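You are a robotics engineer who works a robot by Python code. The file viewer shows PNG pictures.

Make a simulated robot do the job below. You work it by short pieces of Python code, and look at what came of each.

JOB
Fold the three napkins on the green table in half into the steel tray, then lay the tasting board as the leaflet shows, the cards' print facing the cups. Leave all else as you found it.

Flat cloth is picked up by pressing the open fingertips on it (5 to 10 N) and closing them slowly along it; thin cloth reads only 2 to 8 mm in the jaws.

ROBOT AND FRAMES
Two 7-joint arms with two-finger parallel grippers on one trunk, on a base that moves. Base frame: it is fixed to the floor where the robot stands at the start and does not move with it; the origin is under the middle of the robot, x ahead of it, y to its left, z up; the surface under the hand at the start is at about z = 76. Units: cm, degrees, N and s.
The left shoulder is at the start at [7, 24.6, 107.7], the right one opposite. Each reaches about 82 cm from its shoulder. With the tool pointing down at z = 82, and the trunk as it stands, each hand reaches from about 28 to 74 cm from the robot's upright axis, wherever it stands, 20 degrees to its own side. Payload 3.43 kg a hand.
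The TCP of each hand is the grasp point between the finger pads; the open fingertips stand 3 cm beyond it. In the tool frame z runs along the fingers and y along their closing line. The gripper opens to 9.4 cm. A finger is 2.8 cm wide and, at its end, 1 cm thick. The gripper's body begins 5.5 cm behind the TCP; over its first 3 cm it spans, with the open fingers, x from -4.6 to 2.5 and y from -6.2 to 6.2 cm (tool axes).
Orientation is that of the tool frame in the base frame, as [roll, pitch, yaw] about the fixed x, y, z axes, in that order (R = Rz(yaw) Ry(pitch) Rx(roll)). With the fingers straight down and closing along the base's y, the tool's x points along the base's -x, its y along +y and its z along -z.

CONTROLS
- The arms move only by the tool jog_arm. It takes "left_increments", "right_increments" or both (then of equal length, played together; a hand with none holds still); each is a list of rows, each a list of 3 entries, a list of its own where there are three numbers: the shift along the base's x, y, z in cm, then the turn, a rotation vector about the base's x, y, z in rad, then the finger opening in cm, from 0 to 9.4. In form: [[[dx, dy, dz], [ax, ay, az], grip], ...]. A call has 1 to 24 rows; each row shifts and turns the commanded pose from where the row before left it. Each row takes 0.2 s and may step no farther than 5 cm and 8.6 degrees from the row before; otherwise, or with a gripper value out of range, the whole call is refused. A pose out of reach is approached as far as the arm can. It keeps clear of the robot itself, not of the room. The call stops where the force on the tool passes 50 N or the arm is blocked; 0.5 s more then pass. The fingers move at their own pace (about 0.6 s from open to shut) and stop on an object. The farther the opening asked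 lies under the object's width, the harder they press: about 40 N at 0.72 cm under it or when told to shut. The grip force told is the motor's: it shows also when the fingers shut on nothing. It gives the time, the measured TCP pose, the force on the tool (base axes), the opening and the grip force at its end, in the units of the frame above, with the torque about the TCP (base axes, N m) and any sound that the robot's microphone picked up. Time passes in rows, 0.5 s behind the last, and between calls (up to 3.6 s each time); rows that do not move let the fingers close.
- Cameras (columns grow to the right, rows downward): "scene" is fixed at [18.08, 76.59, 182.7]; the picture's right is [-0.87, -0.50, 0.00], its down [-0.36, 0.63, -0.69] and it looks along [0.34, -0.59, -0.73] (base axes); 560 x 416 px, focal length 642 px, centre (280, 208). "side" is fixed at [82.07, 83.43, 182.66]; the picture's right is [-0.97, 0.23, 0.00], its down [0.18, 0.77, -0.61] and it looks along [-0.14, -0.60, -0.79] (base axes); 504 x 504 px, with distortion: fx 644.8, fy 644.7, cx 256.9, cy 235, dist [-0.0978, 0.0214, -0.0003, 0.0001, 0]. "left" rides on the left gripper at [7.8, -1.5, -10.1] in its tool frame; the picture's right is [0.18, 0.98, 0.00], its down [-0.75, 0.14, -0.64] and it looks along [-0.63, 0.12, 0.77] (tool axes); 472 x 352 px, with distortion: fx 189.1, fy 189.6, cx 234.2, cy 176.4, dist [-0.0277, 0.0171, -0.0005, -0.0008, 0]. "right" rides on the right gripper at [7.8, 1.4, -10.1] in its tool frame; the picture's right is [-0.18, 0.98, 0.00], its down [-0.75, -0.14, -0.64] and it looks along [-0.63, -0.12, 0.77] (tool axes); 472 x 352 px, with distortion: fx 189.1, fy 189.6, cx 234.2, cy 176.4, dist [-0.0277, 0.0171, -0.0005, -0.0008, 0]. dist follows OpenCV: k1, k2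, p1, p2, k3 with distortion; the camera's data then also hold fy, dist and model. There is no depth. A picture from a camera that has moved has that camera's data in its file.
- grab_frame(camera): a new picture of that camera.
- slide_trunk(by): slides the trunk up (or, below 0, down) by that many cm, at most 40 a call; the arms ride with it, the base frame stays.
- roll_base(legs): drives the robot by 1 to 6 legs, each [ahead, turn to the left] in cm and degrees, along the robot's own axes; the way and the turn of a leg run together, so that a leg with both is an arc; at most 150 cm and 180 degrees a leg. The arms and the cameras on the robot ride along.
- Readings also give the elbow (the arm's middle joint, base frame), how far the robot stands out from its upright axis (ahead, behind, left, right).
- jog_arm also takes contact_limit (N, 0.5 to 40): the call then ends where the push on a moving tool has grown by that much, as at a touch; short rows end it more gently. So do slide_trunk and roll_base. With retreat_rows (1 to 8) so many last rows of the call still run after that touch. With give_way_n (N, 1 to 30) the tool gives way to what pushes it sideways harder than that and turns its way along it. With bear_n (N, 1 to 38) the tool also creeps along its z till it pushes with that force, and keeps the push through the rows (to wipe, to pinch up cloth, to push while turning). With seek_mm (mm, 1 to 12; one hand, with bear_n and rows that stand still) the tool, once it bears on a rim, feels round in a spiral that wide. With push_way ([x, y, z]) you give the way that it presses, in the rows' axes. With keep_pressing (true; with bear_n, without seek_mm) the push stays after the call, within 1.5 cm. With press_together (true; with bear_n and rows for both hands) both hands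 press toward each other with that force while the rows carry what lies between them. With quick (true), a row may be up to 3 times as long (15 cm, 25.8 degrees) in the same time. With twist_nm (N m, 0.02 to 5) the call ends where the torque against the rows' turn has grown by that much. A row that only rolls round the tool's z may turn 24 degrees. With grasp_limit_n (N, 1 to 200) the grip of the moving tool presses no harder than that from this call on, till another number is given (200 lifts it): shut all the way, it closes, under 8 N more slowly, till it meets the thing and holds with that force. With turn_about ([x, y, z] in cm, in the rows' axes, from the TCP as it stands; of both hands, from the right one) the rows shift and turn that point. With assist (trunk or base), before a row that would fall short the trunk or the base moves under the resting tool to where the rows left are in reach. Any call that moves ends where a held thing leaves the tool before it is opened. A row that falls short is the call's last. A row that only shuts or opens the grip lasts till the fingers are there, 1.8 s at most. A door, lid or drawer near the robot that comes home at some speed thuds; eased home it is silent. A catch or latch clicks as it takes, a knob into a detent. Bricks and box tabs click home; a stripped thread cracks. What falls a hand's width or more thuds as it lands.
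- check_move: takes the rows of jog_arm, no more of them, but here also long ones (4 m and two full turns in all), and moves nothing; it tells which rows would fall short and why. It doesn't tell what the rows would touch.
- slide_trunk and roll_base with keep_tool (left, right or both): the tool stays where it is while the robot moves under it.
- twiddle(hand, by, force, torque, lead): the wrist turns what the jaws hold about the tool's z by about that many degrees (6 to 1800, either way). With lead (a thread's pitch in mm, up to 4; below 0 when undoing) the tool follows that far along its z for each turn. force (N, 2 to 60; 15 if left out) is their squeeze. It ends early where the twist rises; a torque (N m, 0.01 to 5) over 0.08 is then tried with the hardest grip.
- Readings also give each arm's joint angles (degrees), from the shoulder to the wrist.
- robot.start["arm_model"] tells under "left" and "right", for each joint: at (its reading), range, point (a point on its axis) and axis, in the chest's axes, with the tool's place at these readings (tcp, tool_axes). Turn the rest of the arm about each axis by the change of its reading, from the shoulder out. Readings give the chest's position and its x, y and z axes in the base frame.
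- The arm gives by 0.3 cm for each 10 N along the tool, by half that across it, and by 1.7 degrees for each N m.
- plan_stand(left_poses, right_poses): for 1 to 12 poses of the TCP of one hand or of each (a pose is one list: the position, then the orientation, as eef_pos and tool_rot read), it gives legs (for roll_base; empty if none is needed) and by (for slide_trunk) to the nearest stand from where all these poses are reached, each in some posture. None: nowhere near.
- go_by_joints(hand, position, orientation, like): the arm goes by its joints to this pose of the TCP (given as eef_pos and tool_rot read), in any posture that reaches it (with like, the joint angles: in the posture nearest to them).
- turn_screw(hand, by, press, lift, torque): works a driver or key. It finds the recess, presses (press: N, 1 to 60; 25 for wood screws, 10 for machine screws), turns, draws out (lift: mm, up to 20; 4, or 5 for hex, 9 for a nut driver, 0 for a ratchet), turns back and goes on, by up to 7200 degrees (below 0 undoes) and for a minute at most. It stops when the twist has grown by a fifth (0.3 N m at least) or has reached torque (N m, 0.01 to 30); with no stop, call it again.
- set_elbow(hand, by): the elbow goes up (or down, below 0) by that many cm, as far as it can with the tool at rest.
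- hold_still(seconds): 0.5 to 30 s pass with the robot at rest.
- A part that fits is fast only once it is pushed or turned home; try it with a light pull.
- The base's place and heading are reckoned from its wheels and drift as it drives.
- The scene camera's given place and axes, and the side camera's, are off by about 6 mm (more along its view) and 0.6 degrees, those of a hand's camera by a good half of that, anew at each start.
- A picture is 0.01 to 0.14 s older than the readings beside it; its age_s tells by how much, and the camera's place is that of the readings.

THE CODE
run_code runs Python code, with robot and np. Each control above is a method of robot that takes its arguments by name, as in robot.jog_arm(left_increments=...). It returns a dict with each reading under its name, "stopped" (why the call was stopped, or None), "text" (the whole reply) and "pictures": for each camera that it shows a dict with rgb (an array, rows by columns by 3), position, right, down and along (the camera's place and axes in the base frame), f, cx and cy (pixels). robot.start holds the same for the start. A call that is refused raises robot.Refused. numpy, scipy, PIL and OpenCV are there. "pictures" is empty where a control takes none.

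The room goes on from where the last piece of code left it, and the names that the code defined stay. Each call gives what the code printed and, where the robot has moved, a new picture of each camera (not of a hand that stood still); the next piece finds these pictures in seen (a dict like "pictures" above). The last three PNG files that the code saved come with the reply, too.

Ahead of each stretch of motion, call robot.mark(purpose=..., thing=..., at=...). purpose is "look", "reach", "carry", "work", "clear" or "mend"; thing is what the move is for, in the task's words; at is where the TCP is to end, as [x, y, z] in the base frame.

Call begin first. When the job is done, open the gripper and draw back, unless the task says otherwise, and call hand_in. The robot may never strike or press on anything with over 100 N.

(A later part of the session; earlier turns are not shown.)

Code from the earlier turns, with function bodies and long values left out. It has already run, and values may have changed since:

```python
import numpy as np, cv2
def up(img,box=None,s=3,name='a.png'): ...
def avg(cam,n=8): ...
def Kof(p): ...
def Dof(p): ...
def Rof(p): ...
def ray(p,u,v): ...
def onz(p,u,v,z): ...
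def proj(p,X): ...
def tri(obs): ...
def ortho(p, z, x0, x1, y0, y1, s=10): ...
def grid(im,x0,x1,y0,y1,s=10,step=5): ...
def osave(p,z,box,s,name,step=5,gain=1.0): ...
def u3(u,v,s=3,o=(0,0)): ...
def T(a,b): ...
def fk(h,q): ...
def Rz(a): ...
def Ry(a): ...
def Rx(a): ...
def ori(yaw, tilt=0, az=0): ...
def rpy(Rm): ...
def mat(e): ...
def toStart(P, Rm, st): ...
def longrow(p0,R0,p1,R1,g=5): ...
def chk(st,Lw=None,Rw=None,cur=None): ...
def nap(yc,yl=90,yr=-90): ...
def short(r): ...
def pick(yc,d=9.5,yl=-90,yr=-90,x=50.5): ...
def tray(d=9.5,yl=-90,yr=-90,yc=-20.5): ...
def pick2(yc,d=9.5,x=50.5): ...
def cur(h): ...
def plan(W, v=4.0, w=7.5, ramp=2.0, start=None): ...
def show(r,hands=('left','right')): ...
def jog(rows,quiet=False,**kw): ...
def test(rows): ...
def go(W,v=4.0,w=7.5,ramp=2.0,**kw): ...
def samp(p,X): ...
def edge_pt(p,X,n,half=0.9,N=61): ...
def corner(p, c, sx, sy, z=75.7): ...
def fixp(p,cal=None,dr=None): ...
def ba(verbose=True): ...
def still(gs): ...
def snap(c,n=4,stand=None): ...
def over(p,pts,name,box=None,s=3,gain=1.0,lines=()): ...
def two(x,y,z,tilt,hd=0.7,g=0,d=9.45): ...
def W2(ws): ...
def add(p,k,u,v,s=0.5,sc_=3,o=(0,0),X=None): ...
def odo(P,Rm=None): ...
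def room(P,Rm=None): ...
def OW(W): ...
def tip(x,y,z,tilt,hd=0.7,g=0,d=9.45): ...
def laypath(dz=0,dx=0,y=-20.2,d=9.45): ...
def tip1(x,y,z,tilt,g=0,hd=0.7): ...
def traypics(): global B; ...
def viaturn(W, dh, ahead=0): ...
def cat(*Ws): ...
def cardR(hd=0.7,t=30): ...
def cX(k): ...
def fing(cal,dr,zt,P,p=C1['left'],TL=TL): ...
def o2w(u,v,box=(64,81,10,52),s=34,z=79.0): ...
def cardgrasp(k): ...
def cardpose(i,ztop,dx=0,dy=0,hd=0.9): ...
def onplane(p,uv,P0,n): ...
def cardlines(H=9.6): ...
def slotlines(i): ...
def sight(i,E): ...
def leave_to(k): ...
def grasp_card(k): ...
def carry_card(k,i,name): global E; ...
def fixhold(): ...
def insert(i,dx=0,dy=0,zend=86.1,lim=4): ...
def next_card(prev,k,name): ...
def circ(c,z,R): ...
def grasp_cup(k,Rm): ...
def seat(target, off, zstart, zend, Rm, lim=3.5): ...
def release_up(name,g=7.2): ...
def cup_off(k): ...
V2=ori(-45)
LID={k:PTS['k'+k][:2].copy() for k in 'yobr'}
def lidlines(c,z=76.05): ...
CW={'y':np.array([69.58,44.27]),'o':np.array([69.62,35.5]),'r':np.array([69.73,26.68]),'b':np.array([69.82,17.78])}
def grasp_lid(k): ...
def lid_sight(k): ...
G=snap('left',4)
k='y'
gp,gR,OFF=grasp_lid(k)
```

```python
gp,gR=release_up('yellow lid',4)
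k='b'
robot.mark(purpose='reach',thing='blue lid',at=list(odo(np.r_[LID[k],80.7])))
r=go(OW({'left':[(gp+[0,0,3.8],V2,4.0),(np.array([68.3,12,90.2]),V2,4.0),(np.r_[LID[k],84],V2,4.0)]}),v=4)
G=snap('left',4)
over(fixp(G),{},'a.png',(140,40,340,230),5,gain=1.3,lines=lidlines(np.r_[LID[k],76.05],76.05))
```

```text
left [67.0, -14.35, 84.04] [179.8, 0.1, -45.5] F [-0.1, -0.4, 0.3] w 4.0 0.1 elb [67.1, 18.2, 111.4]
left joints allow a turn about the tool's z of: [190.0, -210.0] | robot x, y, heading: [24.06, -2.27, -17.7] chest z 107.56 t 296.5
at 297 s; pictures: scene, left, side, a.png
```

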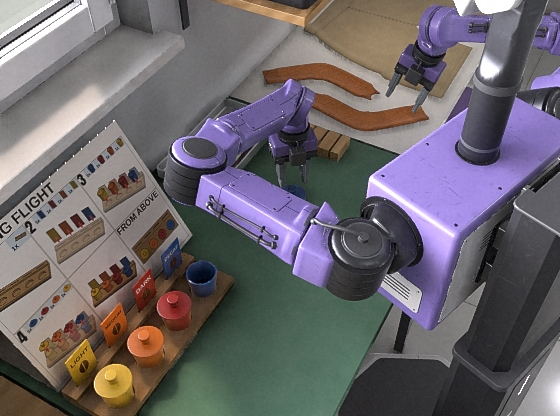

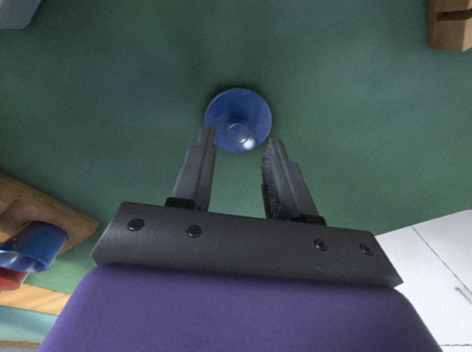

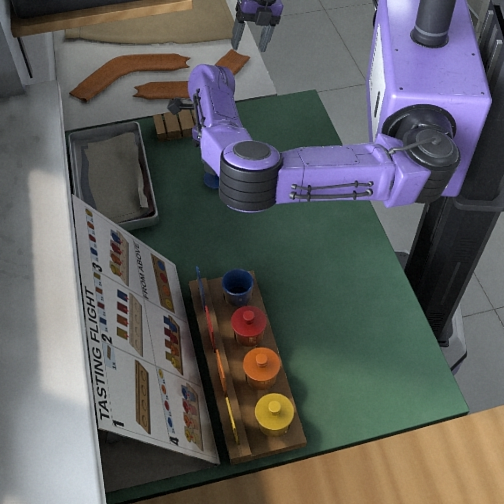

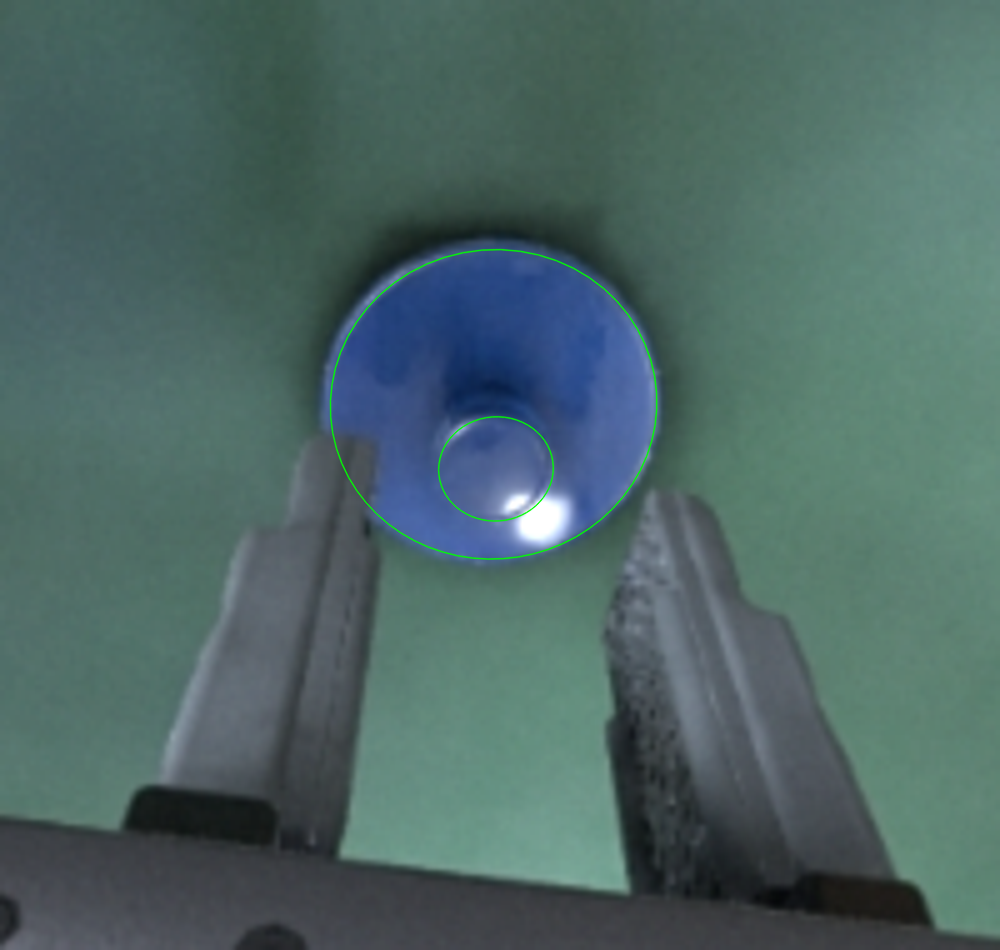

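```python
k='b'
gp,gR,OFF=grasp_lid(k);print(gp,OFF)
robot.mark(purpose='carry',thing='blue lid',at=list(odo(np.r_[CW[k],86.6])))
r=go(OW({'left':[(gp+[0,0.5,4.5],V2,0),(np.array([69.2,8,89.6]),V2,0),(np.r_[CW[k]+[0,-0.5],89.5],V2,0),(np.r_[CW[k],88.3],V2,0)]}),v=3.6)
lid_sight(k)
```

```text
left [67.14, -14.48, 80.68] [179.8, 0.0, -45.0] F [-0.4, 0.0, 0.9] w 4.0 0.0 elb [67.2, 17.7, 109.6]
left joints allow a turn about the tool's z of: [200.0, -210.0] | robot x, y, heading: [24.06, -2.27, -17.7] chest z 107.56 t 297.8
left [67.14, -14.5, 80.7] [-180.0, 0.0, -45.0] F [0.2, 0.1, 1.0] w 1.98 11.5 elb [67.2, 17.6, 109.6]
left joints allow a turn about the tool's z of: [200.0, -210.0] | robot x, y, heading: [24.06, -2.27, -17.7] chest z 107.56 t 300.3
[ 67.45 -14.44  80.7 ] [-0.12  0.    4.65]
left [69.59, 17.78, 88.27] [-180.0, 0.0, -45.0] F [-0.1, -0.8, 0.0] w 1.98 11.5 elb [50.59, 45.5, 108.0]
left joints allow a turn about the tool's z of: [150.0, -190.0] | robot x, y, heading: [24.06, -2.27, -17.7] chest z 107.51 t 303.4
plug [69.72 17.93 83.62] [69.82 17.78]
at 303 s; pictures: scene, left, side, a.png
```

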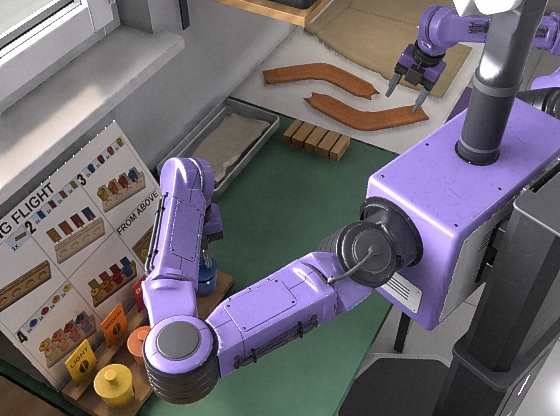

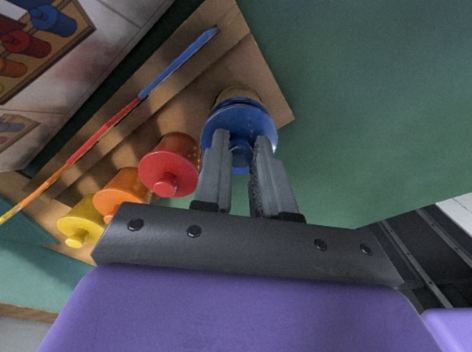

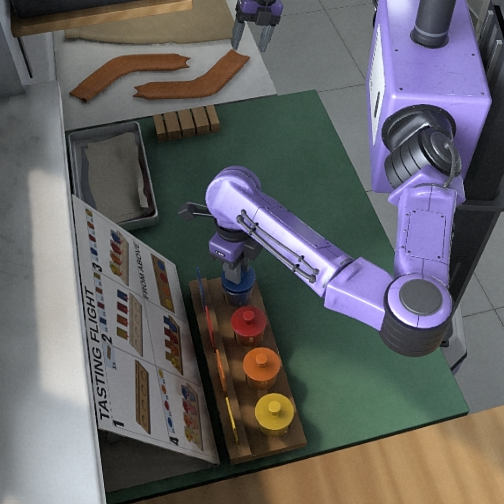

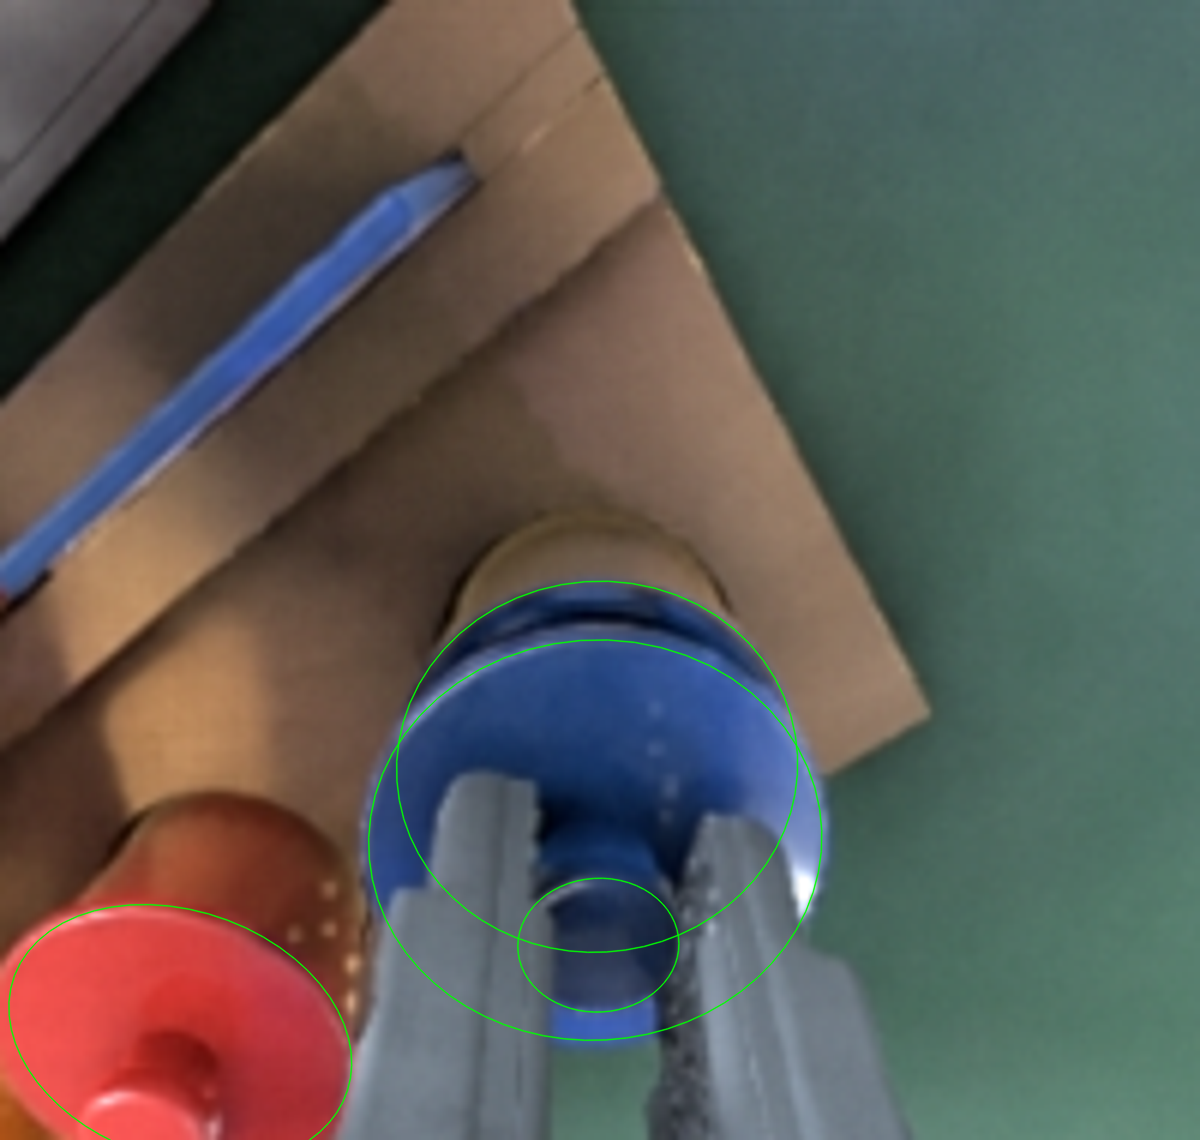

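```python
OFF[0]=-0.02
r,c=seat(CW['b'],OFF,82.9,81.5,V2)
```

```text
STOPPED stopped in row 10 (left hand): the force on the tool changed by as much as was asked; the commanded pose now lies on the row's line, as far along as the tool got
left [69.63, 17.68, 86.65] [179.9, 0.1, -45.5] F [0.4, 0.6, 1.0] w 1.98 12.1 elb [50.8, 45.4, 107.9]
left joints allow a turn about the tool's z of: [150.0, -190.0] | robot x, y, heading: [24.06, -2.27, -17.7] | stopped in row 10 (left hand): the force on the tool changed by as much as was asked; the commanded pose now lies on the row's line, as far along as the tool got chest z 107.51 t 305.9
held point [69.82 17.76 82.  ] target [69.82 17.78]
at 306 s; pictures: scene, left, side
```

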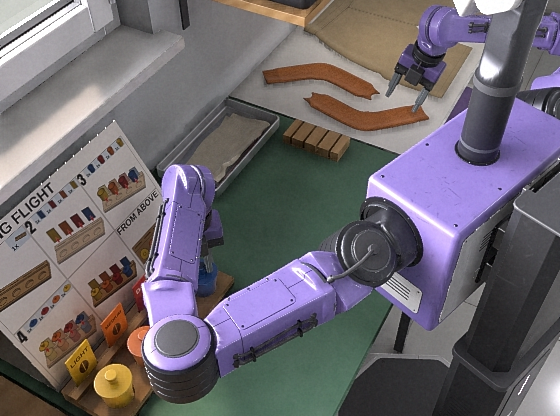

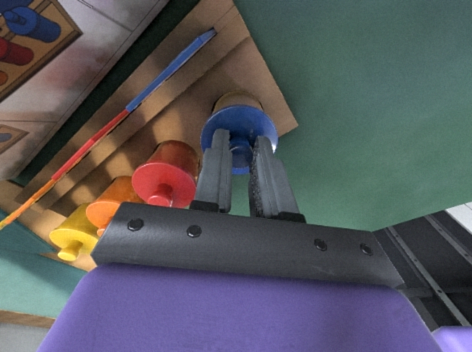

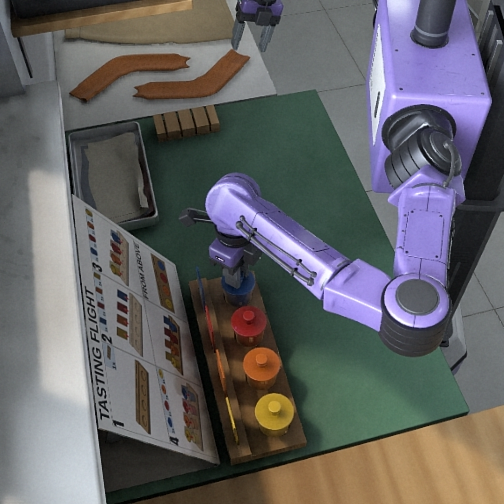

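```python
gp,gR=release_up('blue lid',4)
P=np.array([59,5,98.0])
robot.mark(purpose='clear',thing='tasting board',at=list(odo(P)))
r=go(OW({'left':[(gp+[0,0,4.5],V2,4.5),(P,V2,8.0)]}),v=3.5)
S=snap('scene',8);D=snap('side',8)
from PIL import Image
def crop(p,box,s,name,g=1.2):
    a=np.clip(np.asarray(p['rgb']).astype(float)*g,0,255).astype(np.uint8)
    Image.fromarray(a).crop(box).resize(((box[2]-box[0])*s,(box[3]-box[1])*s),Image.LANCZOS).save(name)
crop(S,(0,110,260,416),4,'a.png');crop(D,(60,185,320,475),4,'b.png');crop(D,(55,105,185,240),8,'c.png',1.4)
```

```text
left [58.72, 4.96, 98.03] [-179.9, -0.1, -44.9] F [0.3, 0.6, -0.2] w 7.88 0.1 elb [57.9, 38.5, 116.6]
left joints allow a turn about the tool's z of: [180.0, -160.0] | robot x, y, heading: [24.06, -2.27, -17.7] chest z 107.51 t 308.9
at 309 s; pictures: scene, left, side, a.png, b.png, c.png
```

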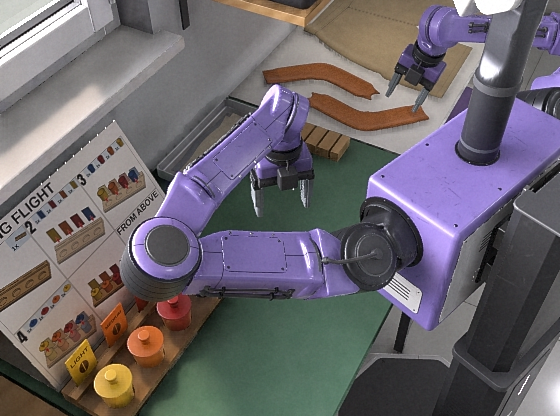

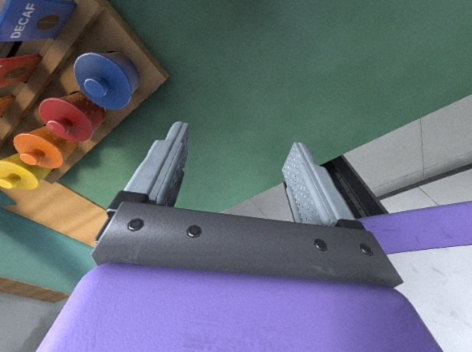

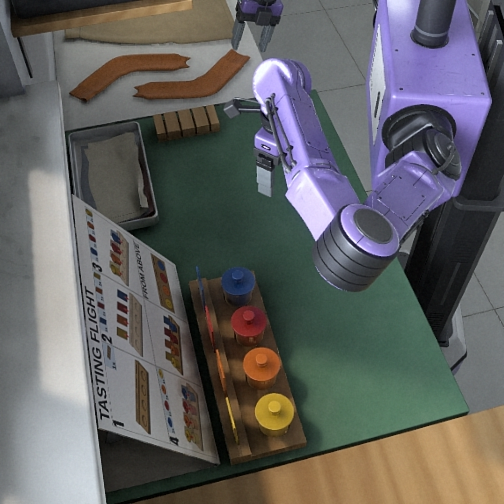

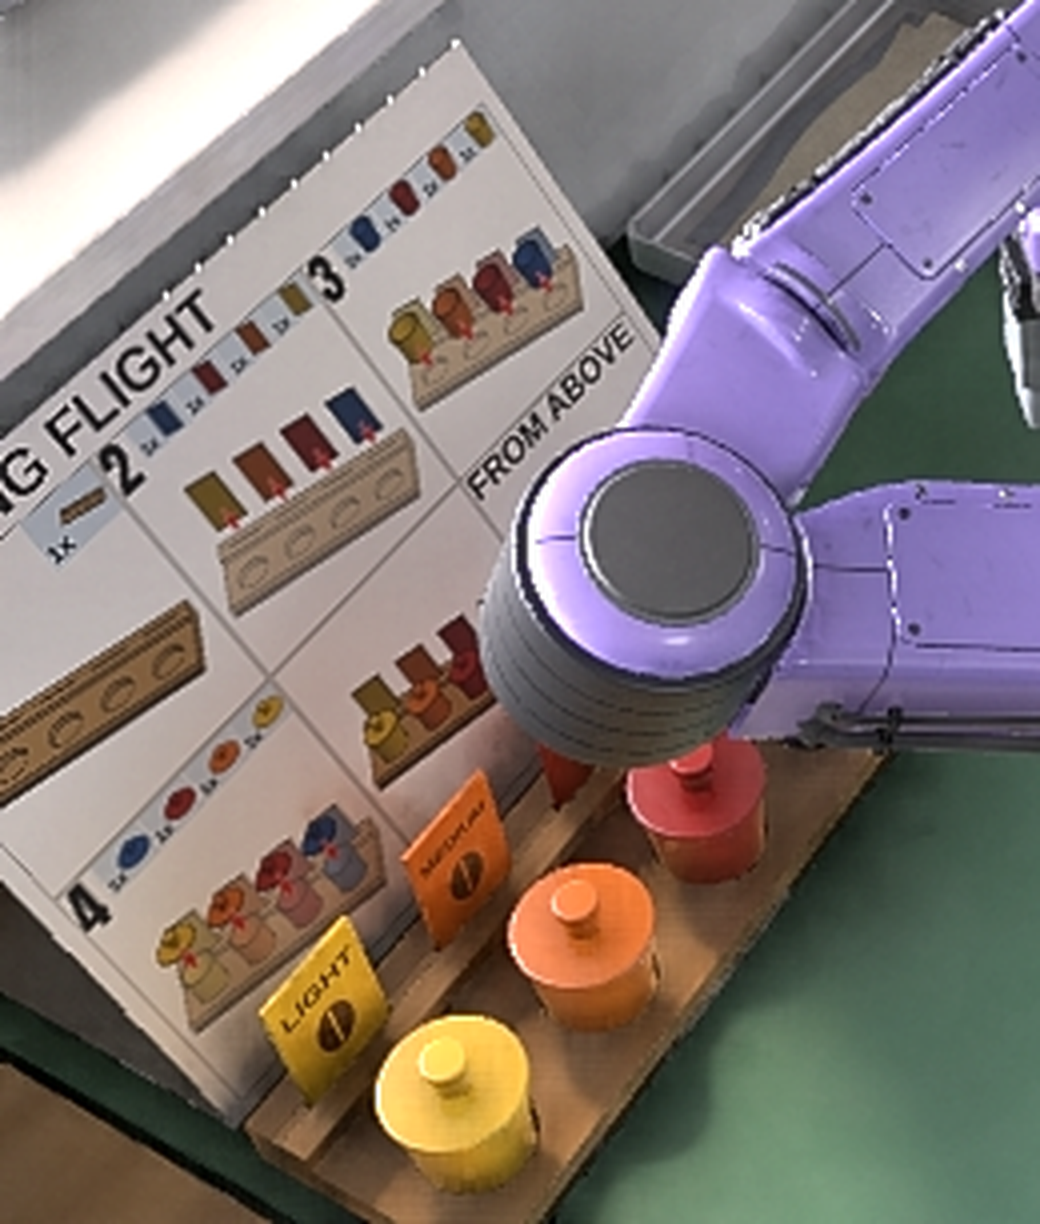

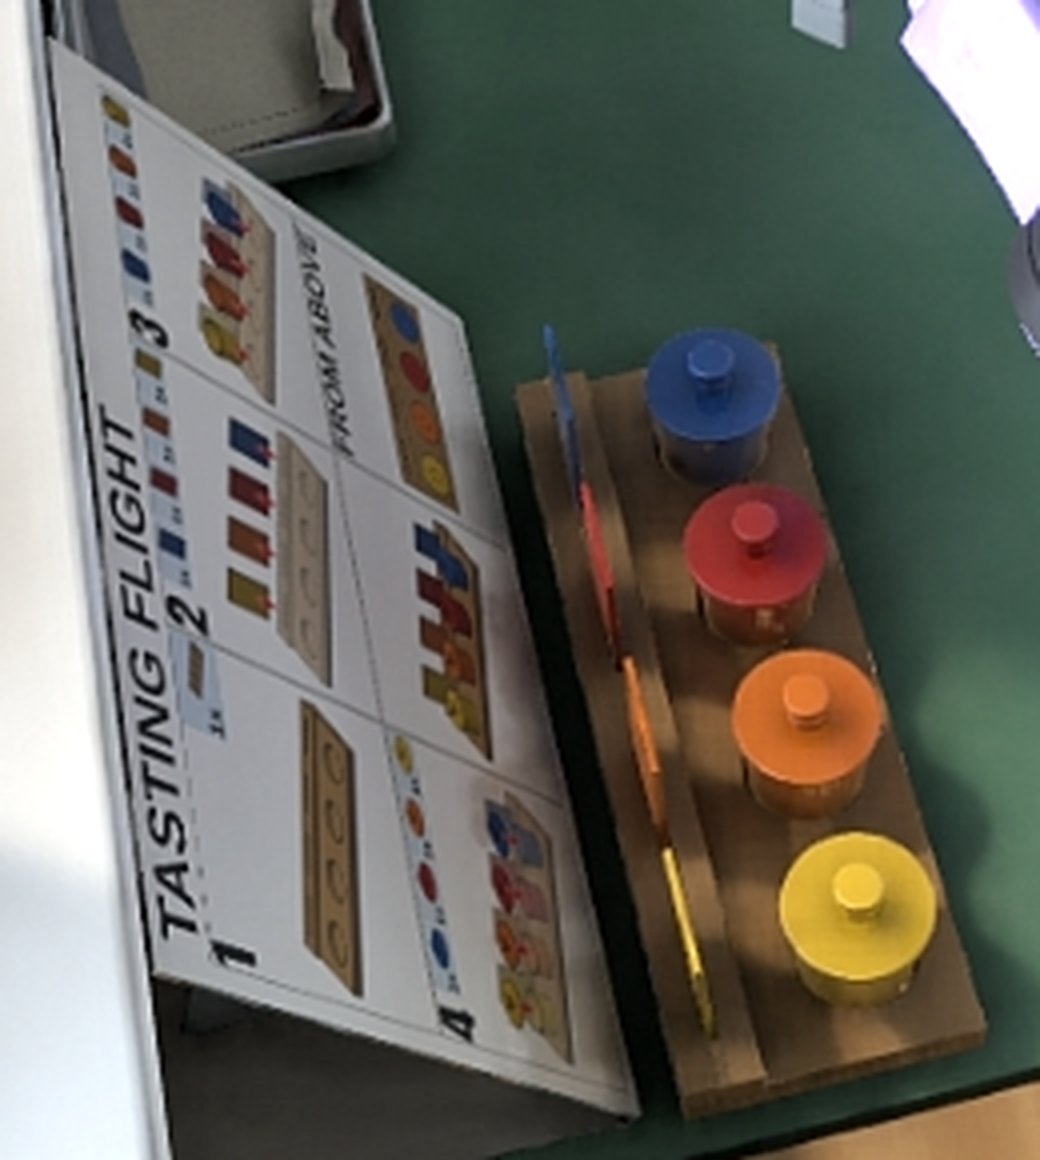

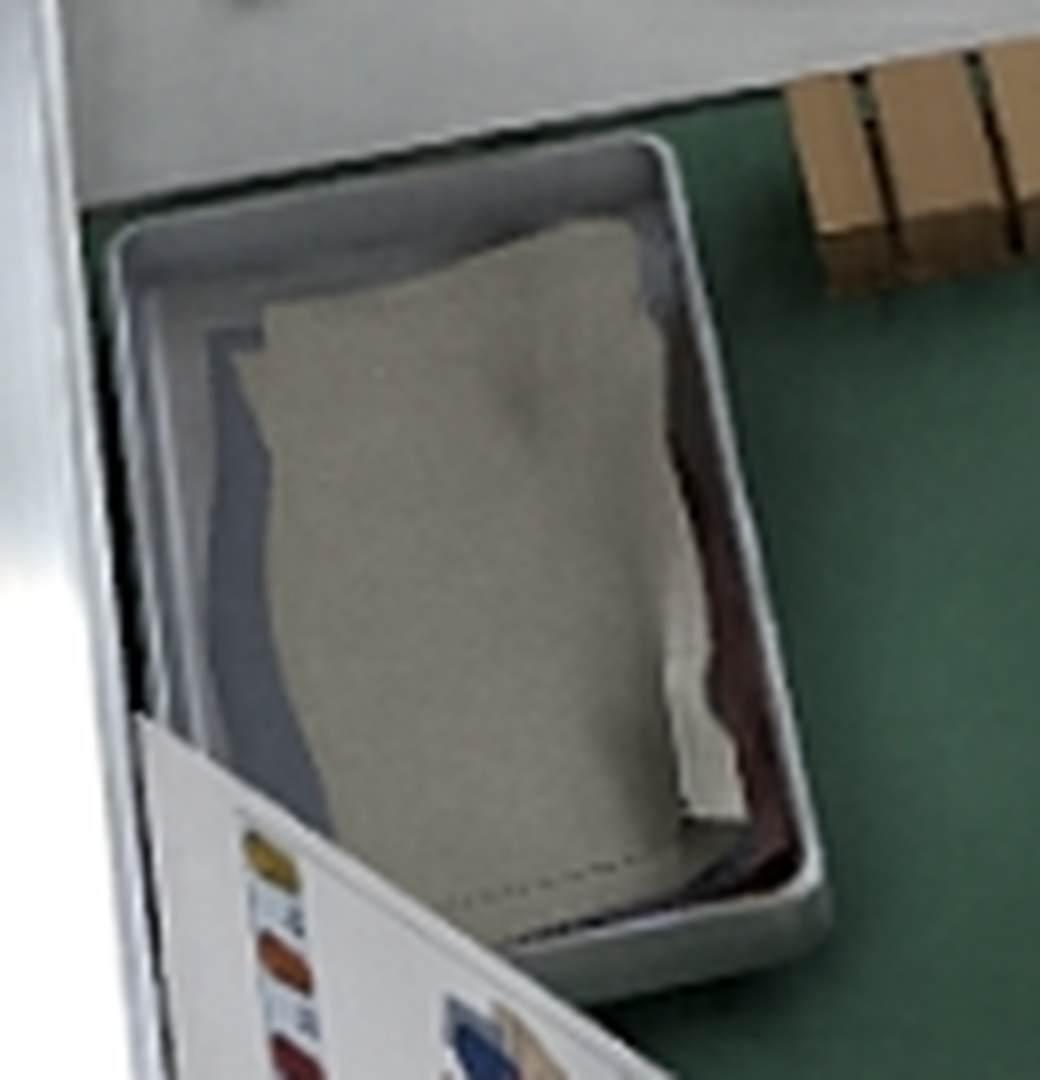

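```python
for cam,p,n in (('side',D,'a.png'),('scene',S,'b.png')):
    a=np.asarray(robot.start['pictures'][cam]['rgb']);b=np.asarray(p['rgb']).astype(np.uint8)
    im=Image.fromarray(np.hstack([a,b]).astype(np.uint8));im.resize((int(im.width*1.7),int(im.height*1.7)),Image.LANCZOS).save(n)
over(fixp(D),{},'c.png',(190,250,320,460),6,gain=1.2,lines=sum([lidlines(np.r_[CW[j],82.0],82.0) for j in CW],[]))
```

```text
at 309 s; pictures: a.png, b.png, c.png
```

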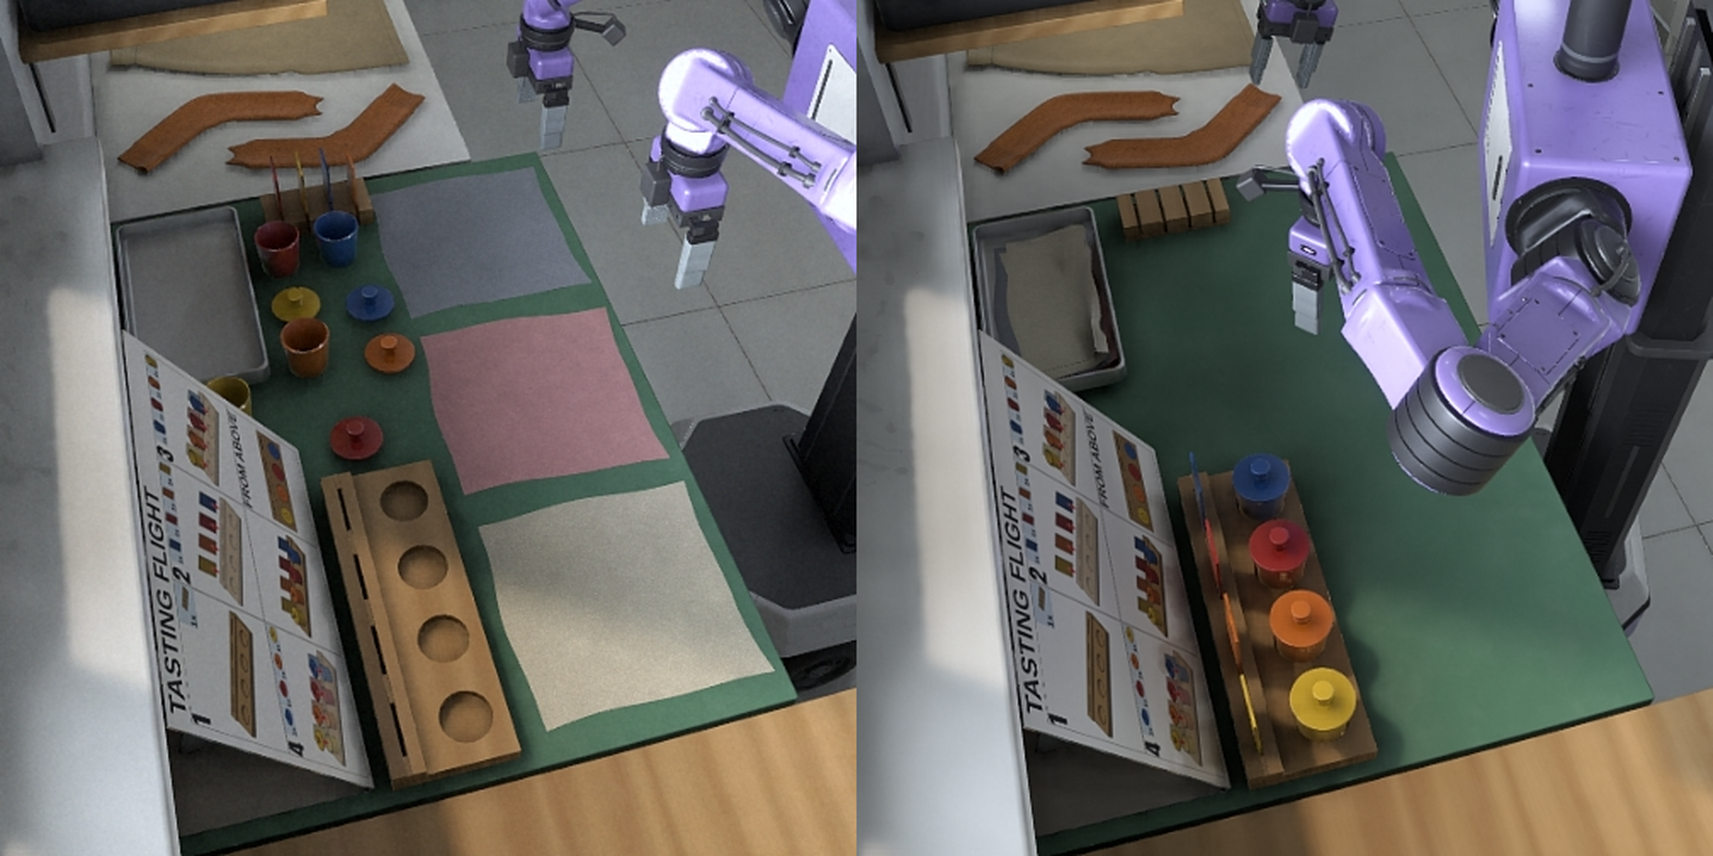

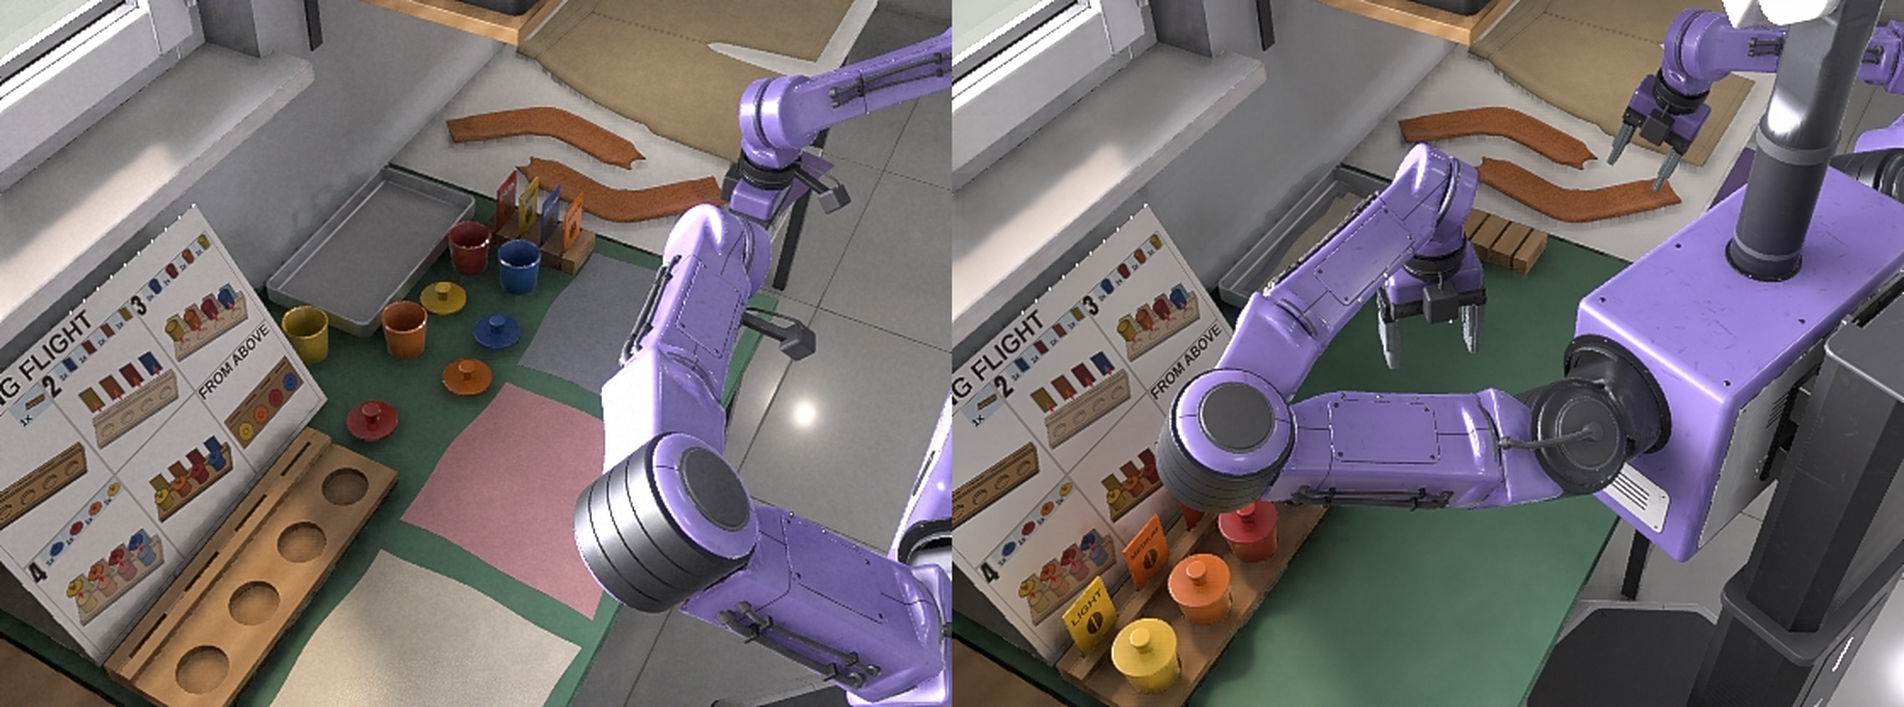

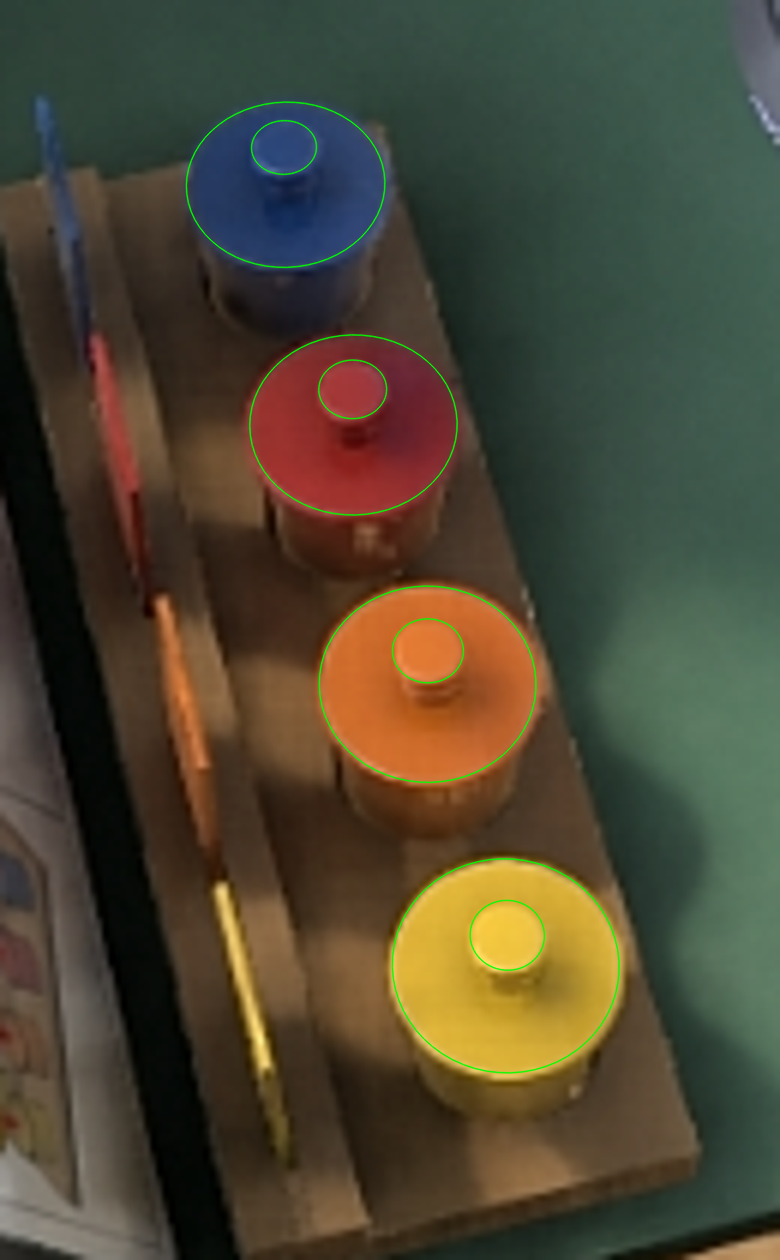

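Request:
hand_in()

```text
Handed in.
```

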